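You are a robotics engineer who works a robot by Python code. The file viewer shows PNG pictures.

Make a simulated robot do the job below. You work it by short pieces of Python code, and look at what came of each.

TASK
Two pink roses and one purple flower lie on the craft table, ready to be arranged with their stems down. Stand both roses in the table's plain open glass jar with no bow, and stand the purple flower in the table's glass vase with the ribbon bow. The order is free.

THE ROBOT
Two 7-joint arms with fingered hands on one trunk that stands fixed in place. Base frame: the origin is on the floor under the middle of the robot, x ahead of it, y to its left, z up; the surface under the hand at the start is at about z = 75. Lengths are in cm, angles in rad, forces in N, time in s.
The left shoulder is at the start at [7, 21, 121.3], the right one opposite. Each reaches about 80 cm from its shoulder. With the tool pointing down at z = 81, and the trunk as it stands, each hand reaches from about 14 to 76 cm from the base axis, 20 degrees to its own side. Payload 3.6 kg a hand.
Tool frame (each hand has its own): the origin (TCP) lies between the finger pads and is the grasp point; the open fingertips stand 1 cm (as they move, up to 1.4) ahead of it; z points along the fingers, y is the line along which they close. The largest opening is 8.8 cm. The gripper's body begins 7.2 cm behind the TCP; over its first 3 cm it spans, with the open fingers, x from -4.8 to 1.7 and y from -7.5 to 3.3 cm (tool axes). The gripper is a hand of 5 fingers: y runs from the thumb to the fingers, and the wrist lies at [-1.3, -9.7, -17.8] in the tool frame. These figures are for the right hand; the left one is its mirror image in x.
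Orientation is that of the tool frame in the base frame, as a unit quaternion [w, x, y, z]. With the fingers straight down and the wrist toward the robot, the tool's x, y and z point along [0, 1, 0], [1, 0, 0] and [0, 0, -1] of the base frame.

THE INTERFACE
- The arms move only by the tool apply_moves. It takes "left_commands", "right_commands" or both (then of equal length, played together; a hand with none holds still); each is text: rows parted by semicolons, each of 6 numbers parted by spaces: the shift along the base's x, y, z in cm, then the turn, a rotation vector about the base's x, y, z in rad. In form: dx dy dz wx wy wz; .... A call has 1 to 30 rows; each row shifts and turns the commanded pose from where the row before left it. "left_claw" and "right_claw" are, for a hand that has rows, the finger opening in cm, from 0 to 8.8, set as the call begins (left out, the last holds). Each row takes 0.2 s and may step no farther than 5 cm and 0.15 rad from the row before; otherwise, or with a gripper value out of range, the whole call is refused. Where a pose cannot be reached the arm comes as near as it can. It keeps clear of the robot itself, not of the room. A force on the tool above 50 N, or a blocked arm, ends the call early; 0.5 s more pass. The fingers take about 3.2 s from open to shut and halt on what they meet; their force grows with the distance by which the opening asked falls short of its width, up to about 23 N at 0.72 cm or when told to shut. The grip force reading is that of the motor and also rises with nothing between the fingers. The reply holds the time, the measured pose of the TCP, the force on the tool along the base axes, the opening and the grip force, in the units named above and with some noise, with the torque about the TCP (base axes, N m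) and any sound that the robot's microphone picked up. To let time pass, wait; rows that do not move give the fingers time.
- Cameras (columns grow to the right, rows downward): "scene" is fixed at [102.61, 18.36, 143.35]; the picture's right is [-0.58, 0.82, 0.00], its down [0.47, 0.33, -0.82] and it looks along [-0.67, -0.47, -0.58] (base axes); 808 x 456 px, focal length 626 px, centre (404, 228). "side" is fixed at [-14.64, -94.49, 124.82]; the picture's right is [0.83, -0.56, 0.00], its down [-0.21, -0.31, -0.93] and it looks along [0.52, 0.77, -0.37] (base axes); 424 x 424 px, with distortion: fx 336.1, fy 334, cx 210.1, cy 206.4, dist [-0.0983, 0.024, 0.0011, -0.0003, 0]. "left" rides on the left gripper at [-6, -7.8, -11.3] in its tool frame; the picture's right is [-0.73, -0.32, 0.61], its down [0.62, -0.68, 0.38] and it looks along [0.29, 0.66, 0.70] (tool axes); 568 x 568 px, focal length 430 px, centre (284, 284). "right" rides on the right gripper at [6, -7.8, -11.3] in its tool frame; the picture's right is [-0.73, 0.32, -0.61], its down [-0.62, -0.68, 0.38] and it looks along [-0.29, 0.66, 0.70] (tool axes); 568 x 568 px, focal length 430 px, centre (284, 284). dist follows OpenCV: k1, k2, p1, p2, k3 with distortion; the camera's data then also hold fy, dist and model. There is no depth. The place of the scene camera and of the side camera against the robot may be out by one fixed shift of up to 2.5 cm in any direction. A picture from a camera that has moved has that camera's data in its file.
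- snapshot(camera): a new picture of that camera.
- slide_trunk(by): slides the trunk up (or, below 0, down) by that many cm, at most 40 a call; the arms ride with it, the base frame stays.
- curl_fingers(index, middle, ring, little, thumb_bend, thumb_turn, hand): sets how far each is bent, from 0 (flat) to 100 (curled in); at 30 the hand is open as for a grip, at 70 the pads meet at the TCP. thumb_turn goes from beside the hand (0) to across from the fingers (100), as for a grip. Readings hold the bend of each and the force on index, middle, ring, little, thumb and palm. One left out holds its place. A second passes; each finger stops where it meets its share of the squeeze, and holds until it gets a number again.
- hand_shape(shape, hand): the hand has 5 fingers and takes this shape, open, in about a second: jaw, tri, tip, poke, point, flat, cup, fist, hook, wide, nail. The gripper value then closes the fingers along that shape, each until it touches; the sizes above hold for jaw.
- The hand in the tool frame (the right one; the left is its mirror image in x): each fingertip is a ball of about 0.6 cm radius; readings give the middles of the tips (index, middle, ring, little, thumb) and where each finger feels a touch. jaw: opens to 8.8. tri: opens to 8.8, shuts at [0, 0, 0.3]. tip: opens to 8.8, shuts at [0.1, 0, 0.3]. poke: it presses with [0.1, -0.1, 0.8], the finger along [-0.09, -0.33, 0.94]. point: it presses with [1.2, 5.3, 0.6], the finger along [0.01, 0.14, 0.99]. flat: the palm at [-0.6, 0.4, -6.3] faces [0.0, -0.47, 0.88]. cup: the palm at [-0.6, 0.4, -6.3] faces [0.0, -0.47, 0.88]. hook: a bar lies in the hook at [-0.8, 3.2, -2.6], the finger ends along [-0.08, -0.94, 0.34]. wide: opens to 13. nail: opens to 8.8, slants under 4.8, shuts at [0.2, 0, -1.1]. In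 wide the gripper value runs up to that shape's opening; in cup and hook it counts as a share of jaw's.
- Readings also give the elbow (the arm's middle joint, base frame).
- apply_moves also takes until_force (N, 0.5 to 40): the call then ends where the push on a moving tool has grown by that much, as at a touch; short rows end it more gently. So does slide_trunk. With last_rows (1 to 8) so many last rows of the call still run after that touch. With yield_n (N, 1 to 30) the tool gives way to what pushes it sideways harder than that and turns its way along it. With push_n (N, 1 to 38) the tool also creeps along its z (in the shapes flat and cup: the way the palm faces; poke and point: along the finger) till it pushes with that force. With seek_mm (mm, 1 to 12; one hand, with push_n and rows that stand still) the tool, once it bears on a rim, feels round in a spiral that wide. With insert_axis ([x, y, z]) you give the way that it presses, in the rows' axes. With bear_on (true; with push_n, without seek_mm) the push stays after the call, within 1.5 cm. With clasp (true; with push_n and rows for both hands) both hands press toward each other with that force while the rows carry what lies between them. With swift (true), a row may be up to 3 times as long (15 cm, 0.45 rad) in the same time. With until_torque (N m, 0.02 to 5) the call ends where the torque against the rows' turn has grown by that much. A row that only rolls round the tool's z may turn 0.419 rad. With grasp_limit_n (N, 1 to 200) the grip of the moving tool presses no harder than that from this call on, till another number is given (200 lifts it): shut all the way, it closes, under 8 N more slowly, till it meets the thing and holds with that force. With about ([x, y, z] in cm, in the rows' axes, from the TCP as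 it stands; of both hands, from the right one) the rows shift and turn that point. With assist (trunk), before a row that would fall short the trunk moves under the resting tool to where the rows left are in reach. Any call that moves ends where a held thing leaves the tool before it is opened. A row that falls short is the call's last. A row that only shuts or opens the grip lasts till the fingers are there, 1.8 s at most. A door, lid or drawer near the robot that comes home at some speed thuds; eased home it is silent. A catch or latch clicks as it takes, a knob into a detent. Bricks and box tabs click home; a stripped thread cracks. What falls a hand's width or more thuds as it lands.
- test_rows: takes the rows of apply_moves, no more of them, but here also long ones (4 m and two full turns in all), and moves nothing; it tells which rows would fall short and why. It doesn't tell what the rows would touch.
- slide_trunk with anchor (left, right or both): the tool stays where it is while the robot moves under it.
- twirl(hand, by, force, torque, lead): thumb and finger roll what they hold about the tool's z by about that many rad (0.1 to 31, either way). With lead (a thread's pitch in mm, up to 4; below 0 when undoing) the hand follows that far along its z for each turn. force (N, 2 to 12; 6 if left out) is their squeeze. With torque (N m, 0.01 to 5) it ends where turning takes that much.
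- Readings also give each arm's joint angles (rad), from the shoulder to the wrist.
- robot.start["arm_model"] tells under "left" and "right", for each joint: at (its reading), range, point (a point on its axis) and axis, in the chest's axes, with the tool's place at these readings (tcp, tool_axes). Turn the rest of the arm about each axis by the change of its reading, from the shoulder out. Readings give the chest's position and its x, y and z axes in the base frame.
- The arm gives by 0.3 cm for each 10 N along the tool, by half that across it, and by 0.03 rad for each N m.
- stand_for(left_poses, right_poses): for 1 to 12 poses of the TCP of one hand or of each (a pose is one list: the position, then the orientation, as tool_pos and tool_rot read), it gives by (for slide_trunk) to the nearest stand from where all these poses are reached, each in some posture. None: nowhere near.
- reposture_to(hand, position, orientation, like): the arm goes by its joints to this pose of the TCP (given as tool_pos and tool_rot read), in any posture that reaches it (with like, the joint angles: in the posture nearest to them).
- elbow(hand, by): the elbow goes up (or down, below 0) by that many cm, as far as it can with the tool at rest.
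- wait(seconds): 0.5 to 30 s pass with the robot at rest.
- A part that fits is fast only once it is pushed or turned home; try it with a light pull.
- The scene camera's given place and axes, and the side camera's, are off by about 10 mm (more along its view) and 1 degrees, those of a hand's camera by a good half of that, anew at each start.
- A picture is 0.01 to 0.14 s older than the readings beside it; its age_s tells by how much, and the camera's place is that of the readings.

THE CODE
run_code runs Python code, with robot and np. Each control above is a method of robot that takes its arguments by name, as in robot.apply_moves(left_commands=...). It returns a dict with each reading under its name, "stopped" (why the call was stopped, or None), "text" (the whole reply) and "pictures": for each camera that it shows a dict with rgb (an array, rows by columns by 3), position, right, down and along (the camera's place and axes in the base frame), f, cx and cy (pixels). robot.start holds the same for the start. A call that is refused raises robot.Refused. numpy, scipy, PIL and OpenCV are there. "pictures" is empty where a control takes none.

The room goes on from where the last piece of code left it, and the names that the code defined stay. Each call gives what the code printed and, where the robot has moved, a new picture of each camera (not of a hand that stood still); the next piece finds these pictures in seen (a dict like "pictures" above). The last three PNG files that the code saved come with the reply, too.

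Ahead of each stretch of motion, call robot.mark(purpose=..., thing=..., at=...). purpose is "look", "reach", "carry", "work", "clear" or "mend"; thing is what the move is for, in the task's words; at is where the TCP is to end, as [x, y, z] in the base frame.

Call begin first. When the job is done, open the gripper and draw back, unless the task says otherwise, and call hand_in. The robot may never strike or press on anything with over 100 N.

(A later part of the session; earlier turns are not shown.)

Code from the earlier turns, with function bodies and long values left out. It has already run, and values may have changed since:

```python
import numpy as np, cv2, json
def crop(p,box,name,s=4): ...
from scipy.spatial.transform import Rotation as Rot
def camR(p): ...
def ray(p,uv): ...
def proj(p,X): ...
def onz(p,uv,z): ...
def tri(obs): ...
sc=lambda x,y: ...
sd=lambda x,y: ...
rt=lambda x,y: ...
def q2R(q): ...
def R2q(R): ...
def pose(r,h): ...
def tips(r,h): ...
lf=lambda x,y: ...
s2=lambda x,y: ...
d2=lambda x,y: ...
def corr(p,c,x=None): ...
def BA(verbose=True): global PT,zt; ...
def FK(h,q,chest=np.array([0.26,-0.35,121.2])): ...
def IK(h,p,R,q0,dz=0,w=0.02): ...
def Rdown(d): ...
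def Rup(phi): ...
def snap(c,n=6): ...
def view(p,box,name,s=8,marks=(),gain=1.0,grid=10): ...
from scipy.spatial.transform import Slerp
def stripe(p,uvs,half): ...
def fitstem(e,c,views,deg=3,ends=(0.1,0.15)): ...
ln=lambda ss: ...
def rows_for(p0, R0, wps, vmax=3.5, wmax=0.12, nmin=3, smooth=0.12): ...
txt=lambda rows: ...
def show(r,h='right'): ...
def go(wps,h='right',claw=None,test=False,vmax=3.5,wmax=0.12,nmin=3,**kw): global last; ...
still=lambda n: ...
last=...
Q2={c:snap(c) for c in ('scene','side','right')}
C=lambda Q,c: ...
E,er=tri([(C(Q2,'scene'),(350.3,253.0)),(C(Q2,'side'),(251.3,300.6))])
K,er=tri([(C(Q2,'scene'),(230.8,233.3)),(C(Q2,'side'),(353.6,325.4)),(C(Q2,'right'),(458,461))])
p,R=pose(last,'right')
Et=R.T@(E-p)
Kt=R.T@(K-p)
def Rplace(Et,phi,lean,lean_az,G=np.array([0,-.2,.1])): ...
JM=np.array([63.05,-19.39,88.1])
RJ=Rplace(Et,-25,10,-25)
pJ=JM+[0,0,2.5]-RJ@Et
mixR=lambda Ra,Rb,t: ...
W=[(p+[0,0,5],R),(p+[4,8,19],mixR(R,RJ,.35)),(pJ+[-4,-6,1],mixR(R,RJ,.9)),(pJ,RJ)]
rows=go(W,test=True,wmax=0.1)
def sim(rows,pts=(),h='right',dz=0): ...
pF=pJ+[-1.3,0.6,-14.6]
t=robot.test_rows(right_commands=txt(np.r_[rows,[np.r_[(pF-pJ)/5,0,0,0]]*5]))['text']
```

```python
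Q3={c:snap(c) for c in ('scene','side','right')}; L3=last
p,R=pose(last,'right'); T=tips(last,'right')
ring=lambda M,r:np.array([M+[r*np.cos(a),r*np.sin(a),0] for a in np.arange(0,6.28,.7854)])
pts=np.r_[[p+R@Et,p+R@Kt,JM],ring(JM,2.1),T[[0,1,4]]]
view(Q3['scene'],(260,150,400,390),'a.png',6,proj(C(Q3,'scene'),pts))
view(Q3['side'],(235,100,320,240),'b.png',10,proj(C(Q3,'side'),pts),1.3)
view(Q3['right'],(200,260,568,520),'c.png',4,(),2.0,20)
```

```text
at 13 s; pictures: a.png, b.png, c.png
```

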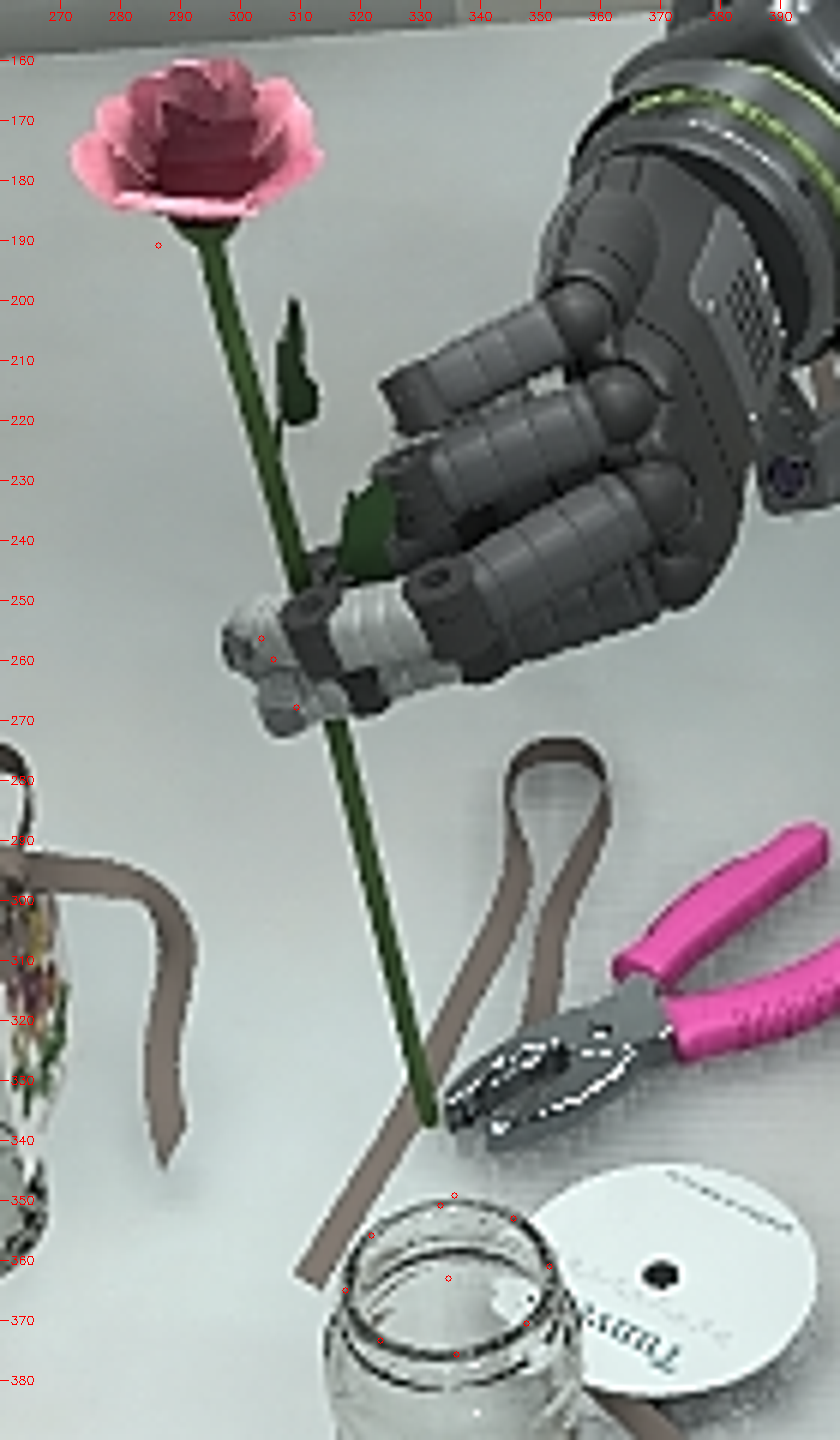

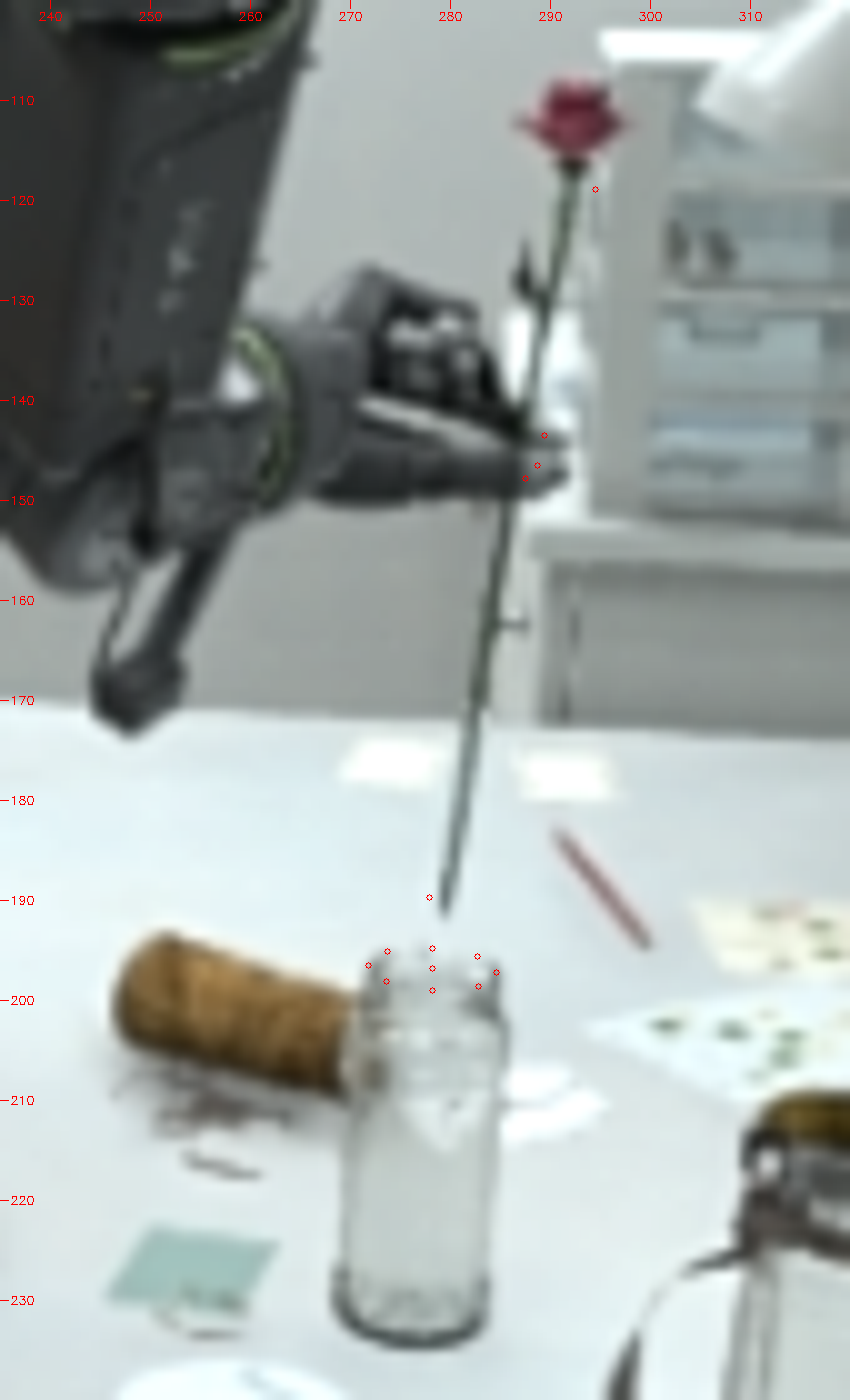

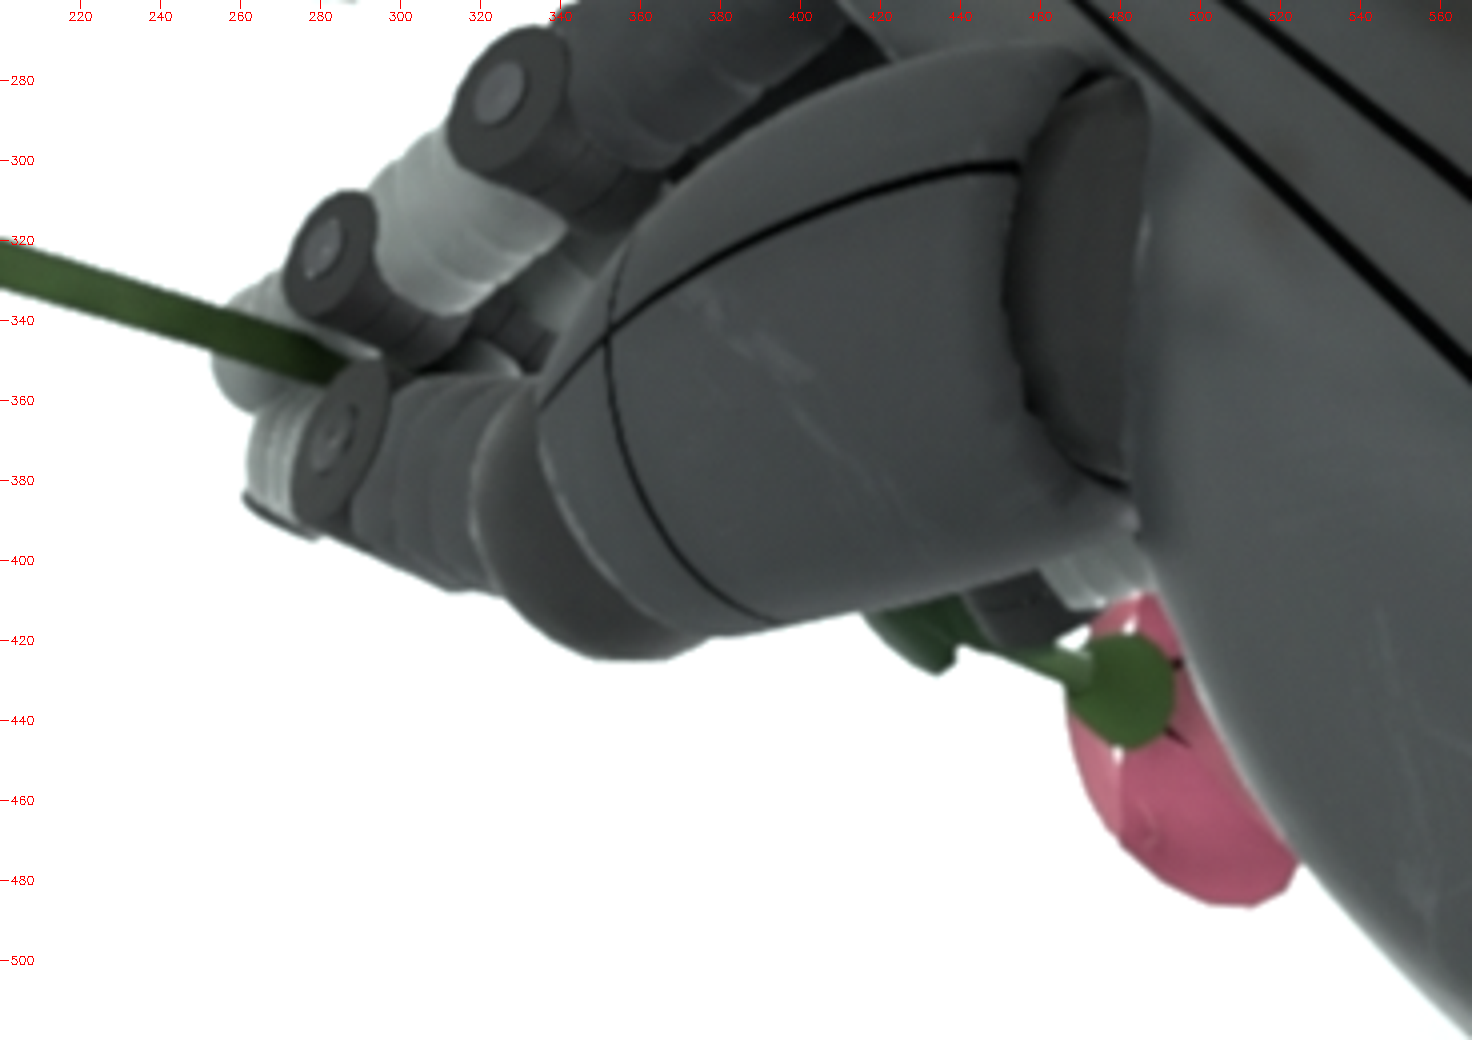

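```python
E,er=tri([(C(Q3,'scene'),(331.7,337.3)),(C(Q3,'side'),(279.3,191.5))]); print(E,er)
K,er=tri([(C(Q3,'scene'),(294.7,190)),(C(Q3,'side'),(292.1,118.2)),(C(Q3,'right'),(468,428))]); print(K,er)
M,er=tri([(C(Q3,'scene'),(335.2,363.1)),(C(Q3,'side'),(278.2,196.8))]); print(M,er)
p,R=pose(last,'right'); Et=R.T@(E-p); Kt=R.T@(K-p); print(Et,Kt,np.linalg.norm(E-K))
G=np.array([0,-0.05,-0.45])
print(proj(C(Q3,'right'),[p+R@(G+(Et-G)*t) for t in (0,.2,.4,.6)]))
print(p+R@G-E, np.degrees(np.arccos((p+R@G-E)[2]/np.linalg.norm(p+R@G-E))))
```

```text
[ 61.79 -20.84  90.67] [0.05 0.05]
[ 65.97 -20.34 113.85] [0.23 0.03 0.21]
[ 63.04 -19.34  88.12] [0.03 0.03]
[13.86 -5.42  0.59] [-8.46  1.87 -1.3 ] 23.551791559172063
[[300.18 354.97]
 [221.45 332.58]
 [124.59 305.05]
 [  2.57 270.35]]
[ 3.11  0.98 14.54] 12.631901004228029
at 13 s; pictures: none, as the robot has not moved
```

```python
Efin=np.array([61.55,-19.85,75.9]); Ein=np.array([63.55,-19.2,89.6])
off=p-E
robot.mark(purpose='carry',thing='pink rose',at=[float(v) for v in Efin+off])
Emid=Ein+(Efin-Ein)*0.82
W=[(Ein+off,R),(Emid+off,R)]
rows=go(W,test=True,vmax=1.3); print(E+np.cumsum(rows[:,:3],0)[:6])
go(W,vmax=1.3)
Q4={c:snap(c) for c in ('scene','side')}
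p,R=pose(last,'right'); pts=np.r_[[p+R@Et,p+R@Kt,JM]]
view(Q4['scene'],(280,260,420,456),'a.png',6,proj(C(Q4,'scene'),pts))
view(Q4['side'],(235,130,320,250),'b.png',10,proj(C(Q4,'side'),pts),1.3)
```

```text
13 rows: right hand would fall short: row 2, 3, 4, 5, 6, 7, 8, 9, 10, 11, 12 (row 2: joint 1, 2 at its end (1 is at the shoulder); short by 1.0 cm and 0.0 rad; another posture of the arm reaches the last pose; with assist the robot looks for a place from which the rows are in reach)
right fingertips at the last pose, as now bent (base frame): [[65.7, -18.8, 92.1], [65.8, -19.2, 93.6], [60.7, -17.6, 96.1], [60.3, -17.9, 97.0], [65.4, -19.5, 92.7]]
[[ 62.08 -20.57  90.5 ]
 [ 62.64 -20.05  90.15]
 [ 63.32 -19.4   89.51]
 [ 63.38 -19.26  88.43]
 [ 63.2  -19.32  87.17]
 [ 63.01 -19.37  85.91]]
stopped: None | t 13.9
   tool_pos [65.57, -20.11, 105.19]
   tool_rot [0.616, 0.257, 0.741, -0.071]
   wrist_force [0.4, -0.3, -0.3]
   grip_width 0.0
   finger_force 7.5
   finger forces [6.0, 3.1, 0.5, 0.1, 7.9, 0.1]
   fingertips [[0.77, 0.1, 0.29], [-0.72, 0.2, 0.2], [-2.17, -0.25, -5.57], [-3.1, -0.38, -5.84], [0.02, -0.48, 0.21]]
   joint angles [-1.155, 2.553, 0.548, 1.869, 2.777, 1.054, -1.878]
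   elbow [31.83, -36.69, 129.47]
   chest [0.41, -0.18, 121.19]
  > right_touch: [[0.58, -0.05, -0.29], [-0.64, 0.06, -0.07], [-2.6, 1.55, -2.36], -, [0.07, -0.25, -0.2]]
  > right hand out of reach, approached as far as the arm can: row 2 (row 2: joint 1, 2 at its end (1 is at the shoulder); short by 1.0 cm and 0.0 rad)
  > right joints allow a turn about the tool's z of: [0.0, -0.175]
at 14 s; pictures: scene, side, a.png, b.png
```

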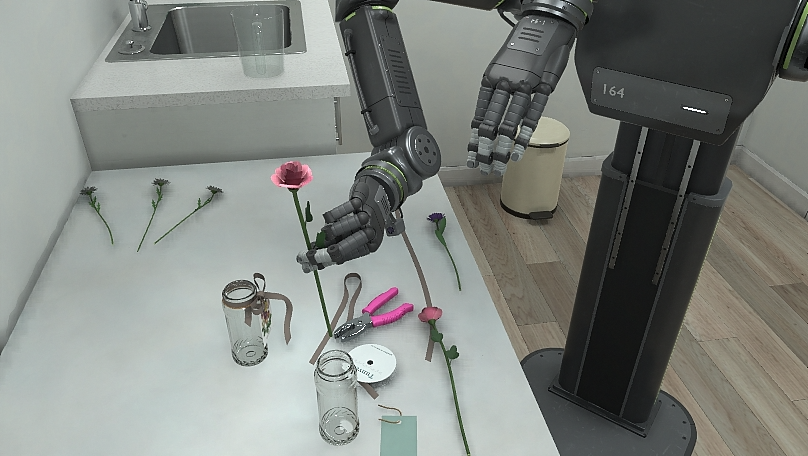

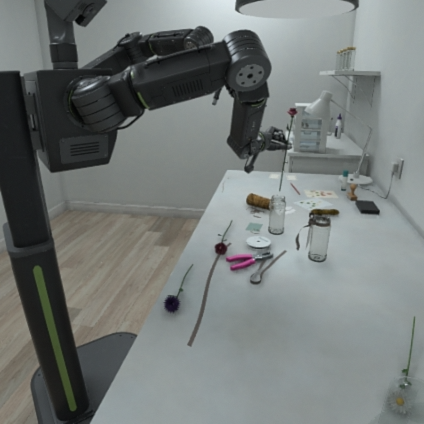

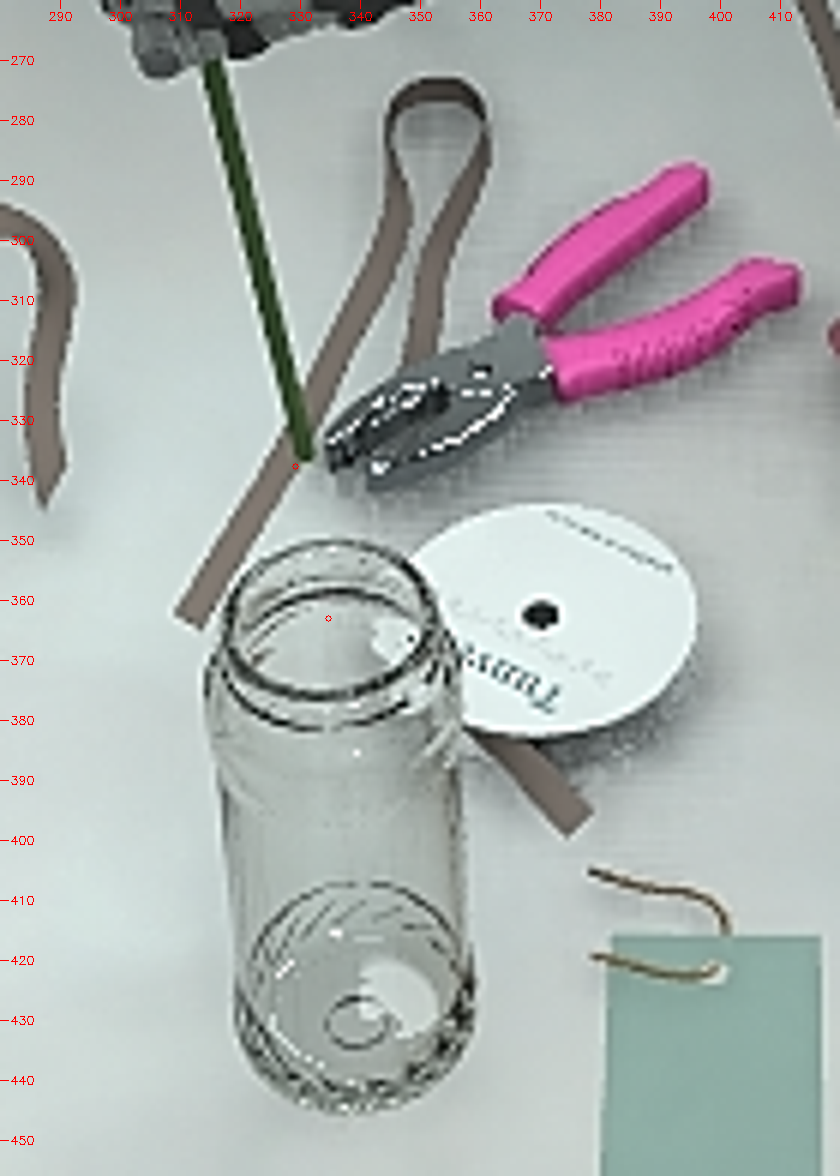

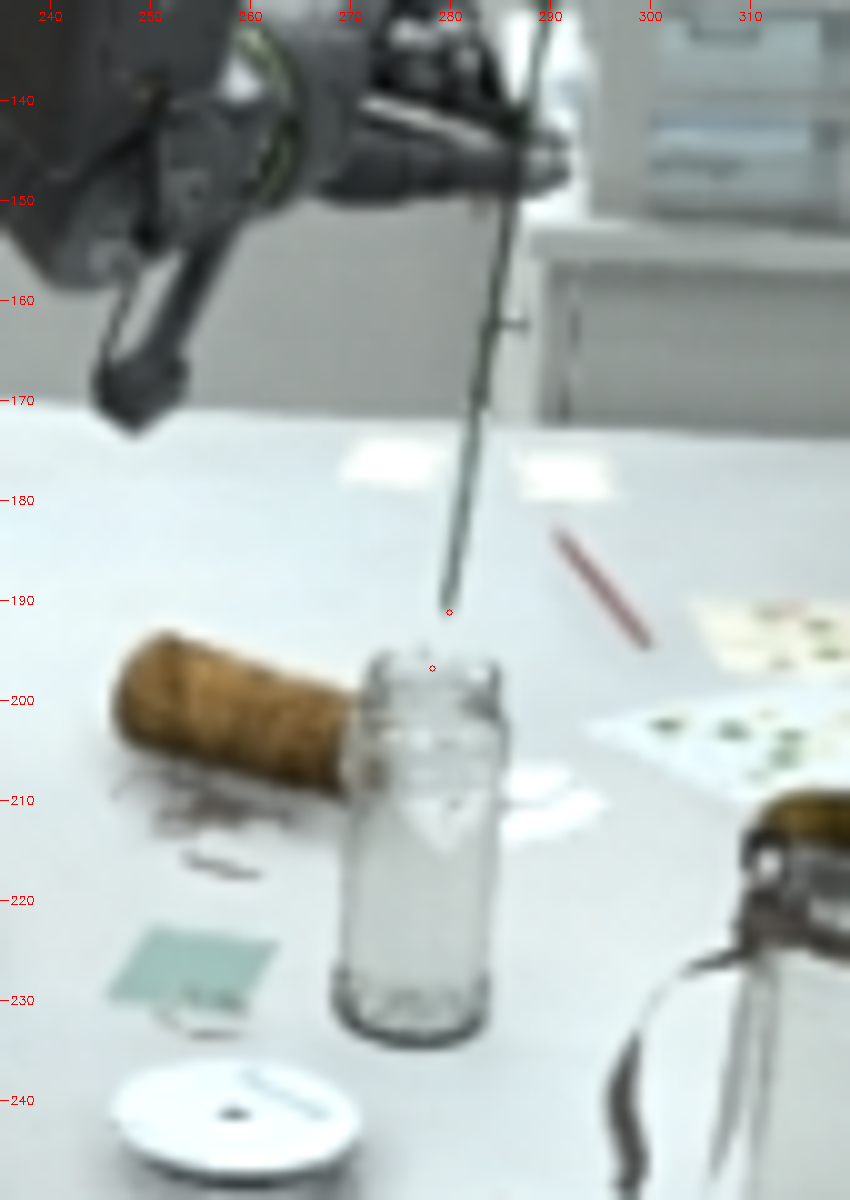

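```python
E,er=tri([(C(Q4,'scene'),(331.1,336.7)),(C(Q4,'side'),(279.7,191.4))]); print(E,er)
p,R=pose(last,'right'); Et=R.T@(E-p); print(Et)
def tst(W,**kw):
    p0,R0=pose(last,'right'); rows=rows_for(p0,R0,W,**kw)
    t=robot.test_rows(right_commands=txt(rows))['text']; return t.startswith('every row'),t.split('\n')[0],rows
def endq(rows,h='right',dz=0):
    p,R=pose(last,h); q=np.array(last[h+'_joint angles']); em=0
    for r in rows:
        p=p+r[:3]; R=Rot.from_rotvec(r[3:]).as_matrix()@R; q,e,js=IK(h,p,R,q,dz); em=max(em,e)
    return q,round(em,2),js[3]
for phi in (-25,-15,-5,5,15):
  for laz in (-20,15):
    Rn=Rplace(Et,phi,11,laz,G); d=np.array([np.cos(np.radians(laz)),np.sin(np.radians(laz)),0])
    Ein=JM+0.4*d+[0,0,1.5]; Efin=JM-1.45*d; Efin[2]=75.9
    ok,t,rows=tst([(Ein-Rn@Et,Rn),(Efin-Rn@Et,Rn)],vmax=1.5,wmax=0.08)
    print(phi,laz,t[:90],endq(rows))
```

```text
[ 61.82 -20.95  90.74] [0.08 0.08]
[13.89 -5.53  0.4 ]
-25 -20 right hand would fall short: row 2, 3, 4, 5, 6, 7, 8, 9, 10, 11, 12, 13 (row 2: joint 1, 2 (array([-1.15,  2.57,  0.32,  1.92,  2.64,  1.09, -1.54]), np.float64(11.18), array([ 32.06, -37.14, 129.48]))
-25 15 right hand would fall short: row 1, 2, 3, 4, 5, 6, 7, 8, 9, 10, 11, 12 (row 1: joint 1, 2  (array([-1.15,  2.57,  0.33,  1.92,  2.65,  1.06, -1.66]), np.float64(11.35), array([ 32.08, -37.1 , 129.51]))
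-15 -20 right hand would fall short: row 3, 4, 5, 6, 7, 8, 9, 10, 11, 12, 13 (row 3: joint 1, 2 at (array([-1.15,  2.57,  0.26,  1.88,  2.43,  1.05, -1.39]), np.float64(10.53), array([ 32.01, -37.27, 129.41]))
-15 15 right hand would fall short: row 2, 3, 4, 5, 6, 7, 8, 9, 10, 11, 12, 13 (row 2: joint 1, 2 (array([-1.15,  2.57,  0.29,  1.88,  2.44,  1.01, -1.51]), np.float64(10.42), array([ 32.03, -37.21, 129.44]))
-5 -20 right hand would fall short: row 6, 7, 8, 9, 10, 11, 12, 13, 14, 15, 16 (row 6: joint 1, 2 (array([-1.15,  2.57,  0.21,  1.82,  2.21,  1.04, -1.22]), np.float64(10.34), array([ 31.95, -37.38, 129.34]))
-5 15 right hand would fall short: row 5, 6, 7, 8, 9, 10, 11, 12, 13, 14, 15, 16 (row 5: joint 1 (array([-1.15,  2.57,  0.24,  1.83,  2.22,  0.98, -1.34]), np.float64(9.92), array([ 31.98, -37.32, 129.38]))
5 -20 right hand would fall short: row 8, 9, 10, 11, 12, 13, 14, 15, 16, 17, 18 (row 8: joint 1, (array([-1.15,  2.57,  0.17,  1.77,  1.99,  1.06, -1.05]), np.float64(10.62), array([ 31.9 , -37.48, 129.3 ]))
5 15 right hand would fall short: row 8, 9, 10, 11, 12, 13, 14, 15, 16, 17, 18 (row 8: joint 1, (array([-1.15,  2.57,  0.2 ,  1.77,  1.99,  0.98, -1.15]), np.float64(9.91), array([ 31.94, -37.41, 129.33]))
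15 -20 right hand would fall short: row 9, 10, 11, 12, 13, 14, 15, 16, 17, 18, 19, 20 (row 9: joi (array([-1.15,  2.57,  0.14,  1.7 ,  1.79,  1.1 , -0.9 ]), np.float64(11.37), array([ 31.86, -37.56, 129.26]))
15 15 right hand would fall short: row 9, 10, 11, 12, 13, 14, 15, 16, 17, 18, 19, 20 (row 9: joi (array([-1.15,  2.57,  0.17,  1.7 ,  1.77,  1.  , -0.97]), np.float64(10.39), array([ 31.9 , -37.49, 129.3 ]))
at 14 s; pictures: scene, side
```

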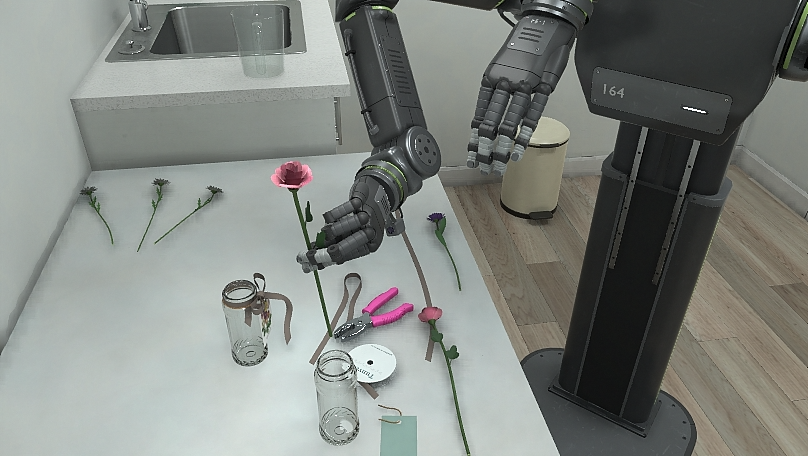

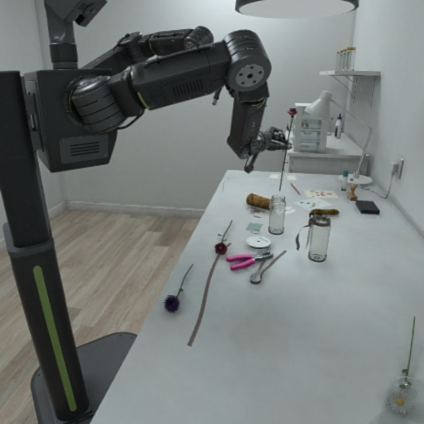

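```python
for phi in (-15,-10,-5,0):
    laz=-10
    Rn=Rplace(Et,phi,8,laz,G); d=np.array([np.cos(np.radians(laz)),np.sin(np.radians(laz)),0])
    Ein=JM-0.75*d+[0,0,1.5]
    ok,t,rows=tst([(Ein-Rn@Et,Rn)],vmax=1.5,wmax=0.08)
    print(phi,t[:90],endq(rows))
    back=np.r_[-Rn[:,2]*2,0,0,0]
    print('   ',robot.test_rows(right_commands=txt(np.r_[rows,[back]*3]))['text'][:150])
```

```text
-15 right hand would fall short: row 4 (row 4: joint 1, 2 at its end (1 is at the shoulder); s (array([-1.15,  2.57,  0.42,  1.85,  2.49,  1.11, -1.55]), np.float64(0.8), array([ 32.15, -36.91, 129.64]))
    right hand would fall short: row 4 (row 4: joint 1, 2 at its end (1 is at the shoulder); short by 0.4 cm and 0.052 rad; another posture of the arm rea
-10 every row is in reach (array([-1.15,  2.57,  0.38,  1.81,  2.37,  1.09, -1.44]), np.float64(0.45), array([ 32.12, -37.  , 129.58]))
    every row is in reach
right fingertips at the last pose, as now bent (base frame): [[59.2, -18.1, 104.9], [59.2, -18.5, 106.2], [53.8, -18.5, 108.5], 
-5 every row is in reach (array([-1.15,  2.57,  0.34,  1.77,  2.23,  1.08, -1.32]), np.float64(0.25), array([ 32.09, -37.08, 129.52]))
    every row is in reach
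right fingertips at the last pose, as now bent (base frame): [[59.1, -18.5, 104.8], [59.2, -19.0, 106.2], [53.8, -19.5, 108.5], 
0 every row is in reach (array([-1.15,  2.57,  0.31,  1.72,  2.1 ,  1.08, -1.2 ]), np.float64(0.24), array([ 32.05, -37.15, 129.47]))
    every row is in reach
right fingertips at the last pose, as now bent (base frame): [[59.0, -19.0, 104.9], [59.2, -19.5, 106.2], [53.8, -20.5, 108.4],
at 14 s; pictures: scene, side
```

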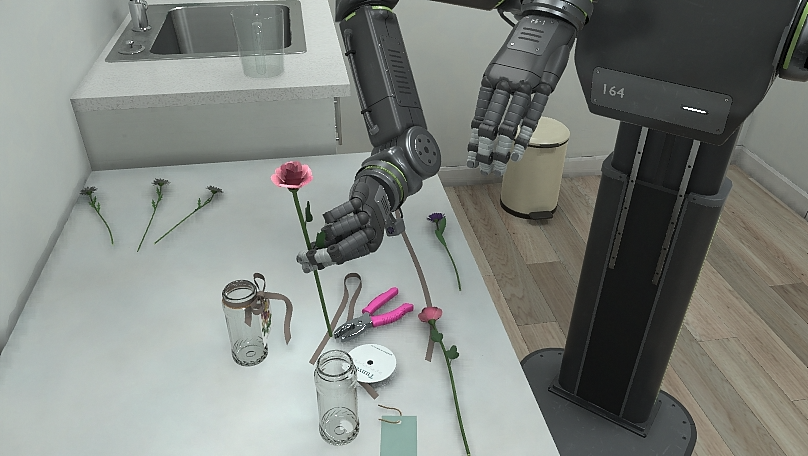

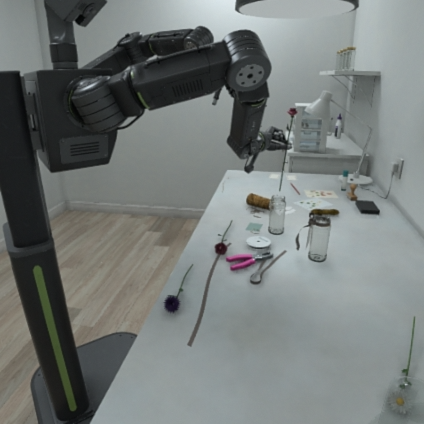

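```python
Rn=Rplace(Et,0,8,-10,G); Ein=JM-0.75*d+[0,0,2.0]
robot.mark(purpose='carry',thing='pink rose',at=[float(v) for v in Ein-Rn@Et-[0,0,14.2]])
ok,t,rows=tst([(Ein-Rn@Et,Rn)],vmax=1.5,wmax=0.08); print(t)
if ok: go([(Ein-Rn@Et,Rn)],vmax=1.5,wmax=0.08)
Q4={c:snap(c) for c in ('scene','side')}
p,R=pose(last,'right'); pts=np.r_[[p+R@Et,p+R@Kt,JM]]; print(pts,Ein)
view(Q4['scene'],(280,240,400,400),'a.png',8,proj(C(Q4,'scene'),pts))
view(Q4['side'],(235,130,320,240),'b.png',10,proj(C(Q4,'side'),pts),1.3)
```

```text
every row is in reach
stopped: None | t 15.8
   tool_pos [64.85, -19.45, 104.75]
   tool_rot [0.624, 0.156, 0.756, 0.124]
   wrist_force [0.3, 0.4, -0.2]
   grip_width 0.0
   finger_force 6.5
   finger forces [6.3, 0.1, 0.3, 0.1, 7.7, 0.0]
   fingertips [[0.77, 0.1, 0.29], [-0.83, 0.18, 0.25], [-2.17, -0.25, -5.57], [-3.1, -0.38, -5.84], [0.02, -0.48, 0.21]]
   joint angles [-1.157, 2.508, 0.37, 1.74, 2.063, 1.031, -1.232]
   elbow [31.0, -38.25, 128.79]
   chest [0.41, -0.19, 121.22]
  > right_touch: [[0.52, -0.14, -0.28], -, -, -, [0.23, -0.33, -0.37]]
  > right joints allow a turn about the tool's z of: [0.0, -1.047]
[[ 62.39 -19.12  90.  ]
 [ 65.19 -21.02 113.36]
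 [ 63.05 -19.39  88.1 ]] [ 62.31 -19.26  90.1 ]
at 16 s; pictures: scene, right, side, a.png, b.png
```

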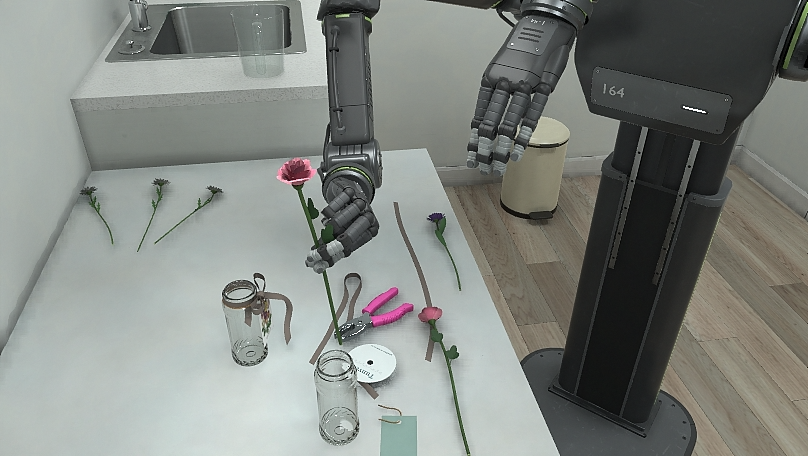

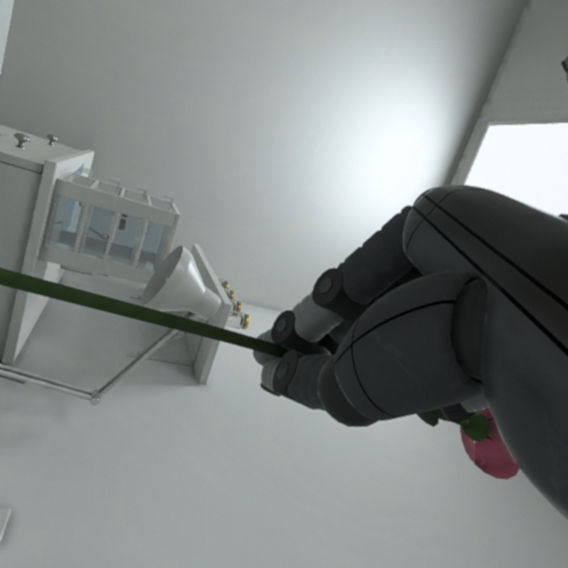

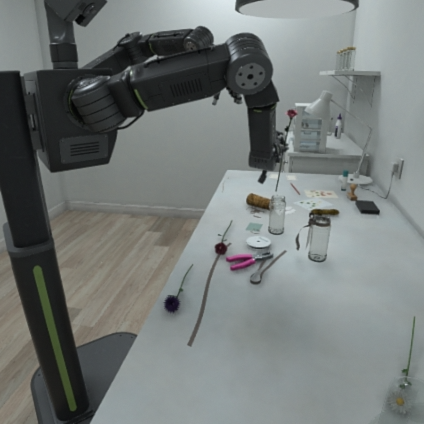

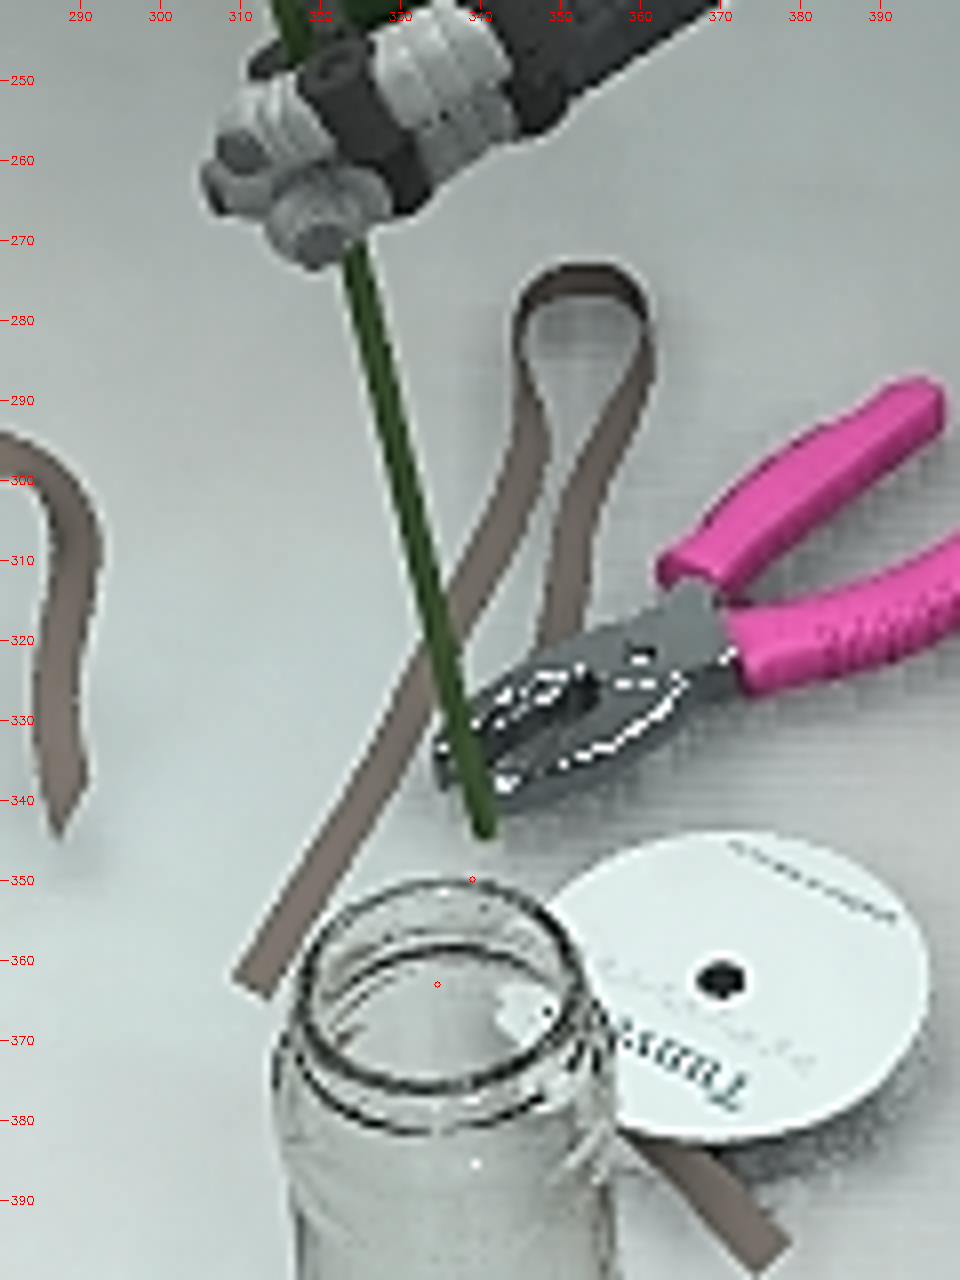

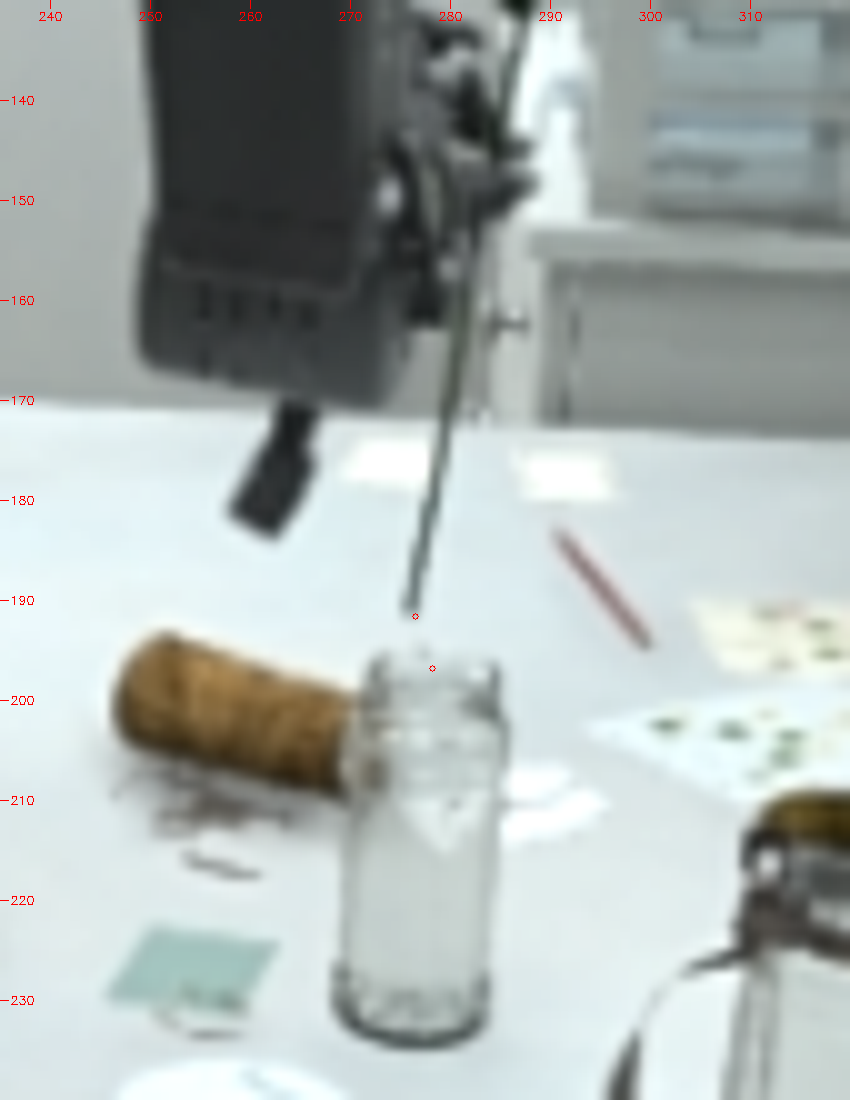

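```python
E,er=tri([(C(Q4,'scene'),(340.6,344.4)),(C(Q4,'side'),(276.0,191.4))]); print(E,er,E-M)
Et=R.T@(E-p); print(Et,p+R@G-M)
for uv in ((319.2,365),(351.3,362),(336,351.2),(334,375)): print(np.linalg.norm(onz(C(Q4,'scene'),uv,88.12)-M))
print(robot.test_rows(right_commands='0.3 0 -0.8 0 0 0; 0.3 0 -1 0 0 0; 0 0 -1 0 0 0')['text'])
print('cam',p+R@[6,-7.8,-11.3],'wrist',p+R@[-1.3,-9.7,-17.8])
```

```text
[ 61.79 -19.39  90.3 ] [0.03 0.03] [-1.25 -0.05  2.18]
[13.62 -5.71 -0.24] [ 1.36 -0.15 16.69]
1.945899119627021
2.0159165461754074
2.0389664524065383
1.9396586370145665
right hand would fall short: row 1, 2, 3 (row 1: joint 1, 2 at its end (1 is at the shoulder); short by 0.3 cm and 0.0 rad; another posture of the arm reaches the last pose; with assist the robot looks for a place from which the rows are in reach)
right fingertips at the last pose, as now bent (base frame): [[65.5, -19.1, 101.4], [65.7, -19.6, 102.8], [60.3, -20.5, 105.0], [60.0, -21.1, 105.8], [65.5, -19.9, 101.8]]
cam [ 52.09 -24.21  98.5 ] wrist [ 46.82 -28.76 105.62]
at 16 s; pictures: scene, side
```

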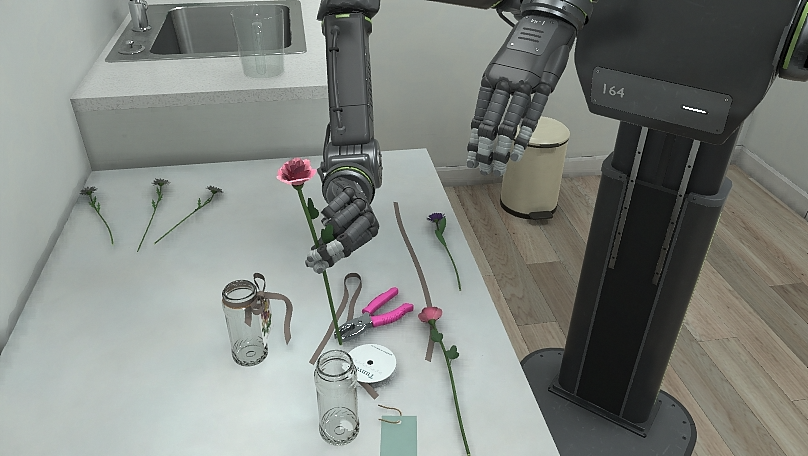

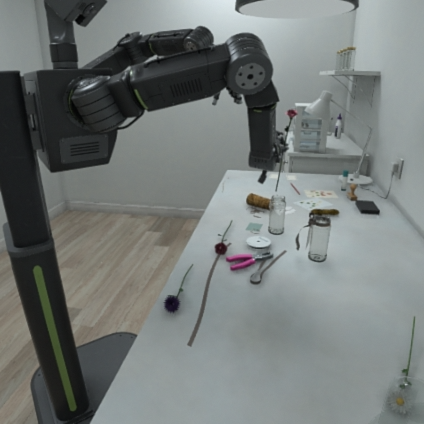

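```python
robot.mark(purpose='carry',thing='pink rose',at=[65.3,-19.45,90.4])
t=robot.test_rows(right_commands='0.5 0 0.1 0 0 0')['text']; print(t)
if t.startswith('every row'):
    last=robot.apply_moves(right_commands='0.5 0 0.1 0 0 0'); show(last)
    last=robot.slide_trunk(by=-3.8); show(last)
def look(names=('scene','side'),bs=(280,240,400,450),bd=(235,130,320,250),extra=()):
    Q={c:snap(c) for c in names}
    p,R=pose(last,'right'); pts=np.array([p+R@Et,p+R@Kt]+list(extra)); print(pts)
    view(Q['scene'],bs,'a.png',6,proj(C(Q,'scene'),pts))
    view(Q['side'],bd,'b.png',10,proj(C(Q,'side'),pts),1.3)
    return Q
Q5=look(extra=[JM])
```

```text
every row is in reach
right fingertips at the last pose, as now bent (base frame): [[65.4, -19.1, 104.3], [65.6, -19.6, 105.7], [60.2, -20.5, 107.9], [59.9, -21.1, 108.7], [65.4, -19.9, 104.7]]
stopped: None | t 16.5
   tool_pos [65.27, -19.47, 104.87]
   tool_rot [0.624, 0.156, 0.756, 0.124]
   wrist_force [0.8, -0.7, -0.1]
   grip_width 0.0
   finger_force 7.2
   finger forces [6.3, 0.2, 0.2, 0.0, 7.8, 0.0]
   fingertips [[0.77, 0.1, 0.29], [-0.83, 0.18, 0.25], [-2.17, -0.25, -5.57], [-3.1, -0.38, -5.84], [0.02, -0.48, 0.21]]
   joint angles [-1.15, 2.529, 0.354, 1.721, 2.07, 1.038, -1.208]
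   elbow [31.38, -37.91, 129.2]
   chest [0.42, -0.18, 121.15]
  > right_touch: [[0.59, -0.12, -0.41], -, -, -, [0.25, -0.25, -0.36]]
  > right joints allow a turn about the tool's z of: [0.0, -1.047]
stopped: None | t 17.6
   tool_pos [65.32, -19.39, 101.11]
   tool_rot [0.623, 0.155, 0.756, 0.125]
   wrist_force [0.2, -0.7, 0.0]
   grip_width 0.0
   finger_force 7.0
   finger forces [6.1, 0.0, 0.3, 0.0, 7.6, 0.0]
   fingertips [[0.77, 0.1, 0.29], [-0.83, 0.18, 0.25], [-2.17, -0.25, -5.57], [-3.1, -0.38, -5.84], [0.02, -0.48, 0.21]]
   joint angles [-1.155, 2.531, 0.356, 1.721, 2.072, 1.04, -1.21]
   elbow [31.47, -38.26, 125.37]
   chest [0.45, -0.08, 117.44]
  > right_touch: [[0.52, -0.04, -0.28], -, -, -, [0.2, -0.29, -0.34]]
[[ 62.25 -19.33  86.66]
 [ 65.67 -20.96 109.72]
 [ 63.05 -19.39  88.1 ]]
at 18 s; pictures: scene, right, left, side, a.png, b.png
```

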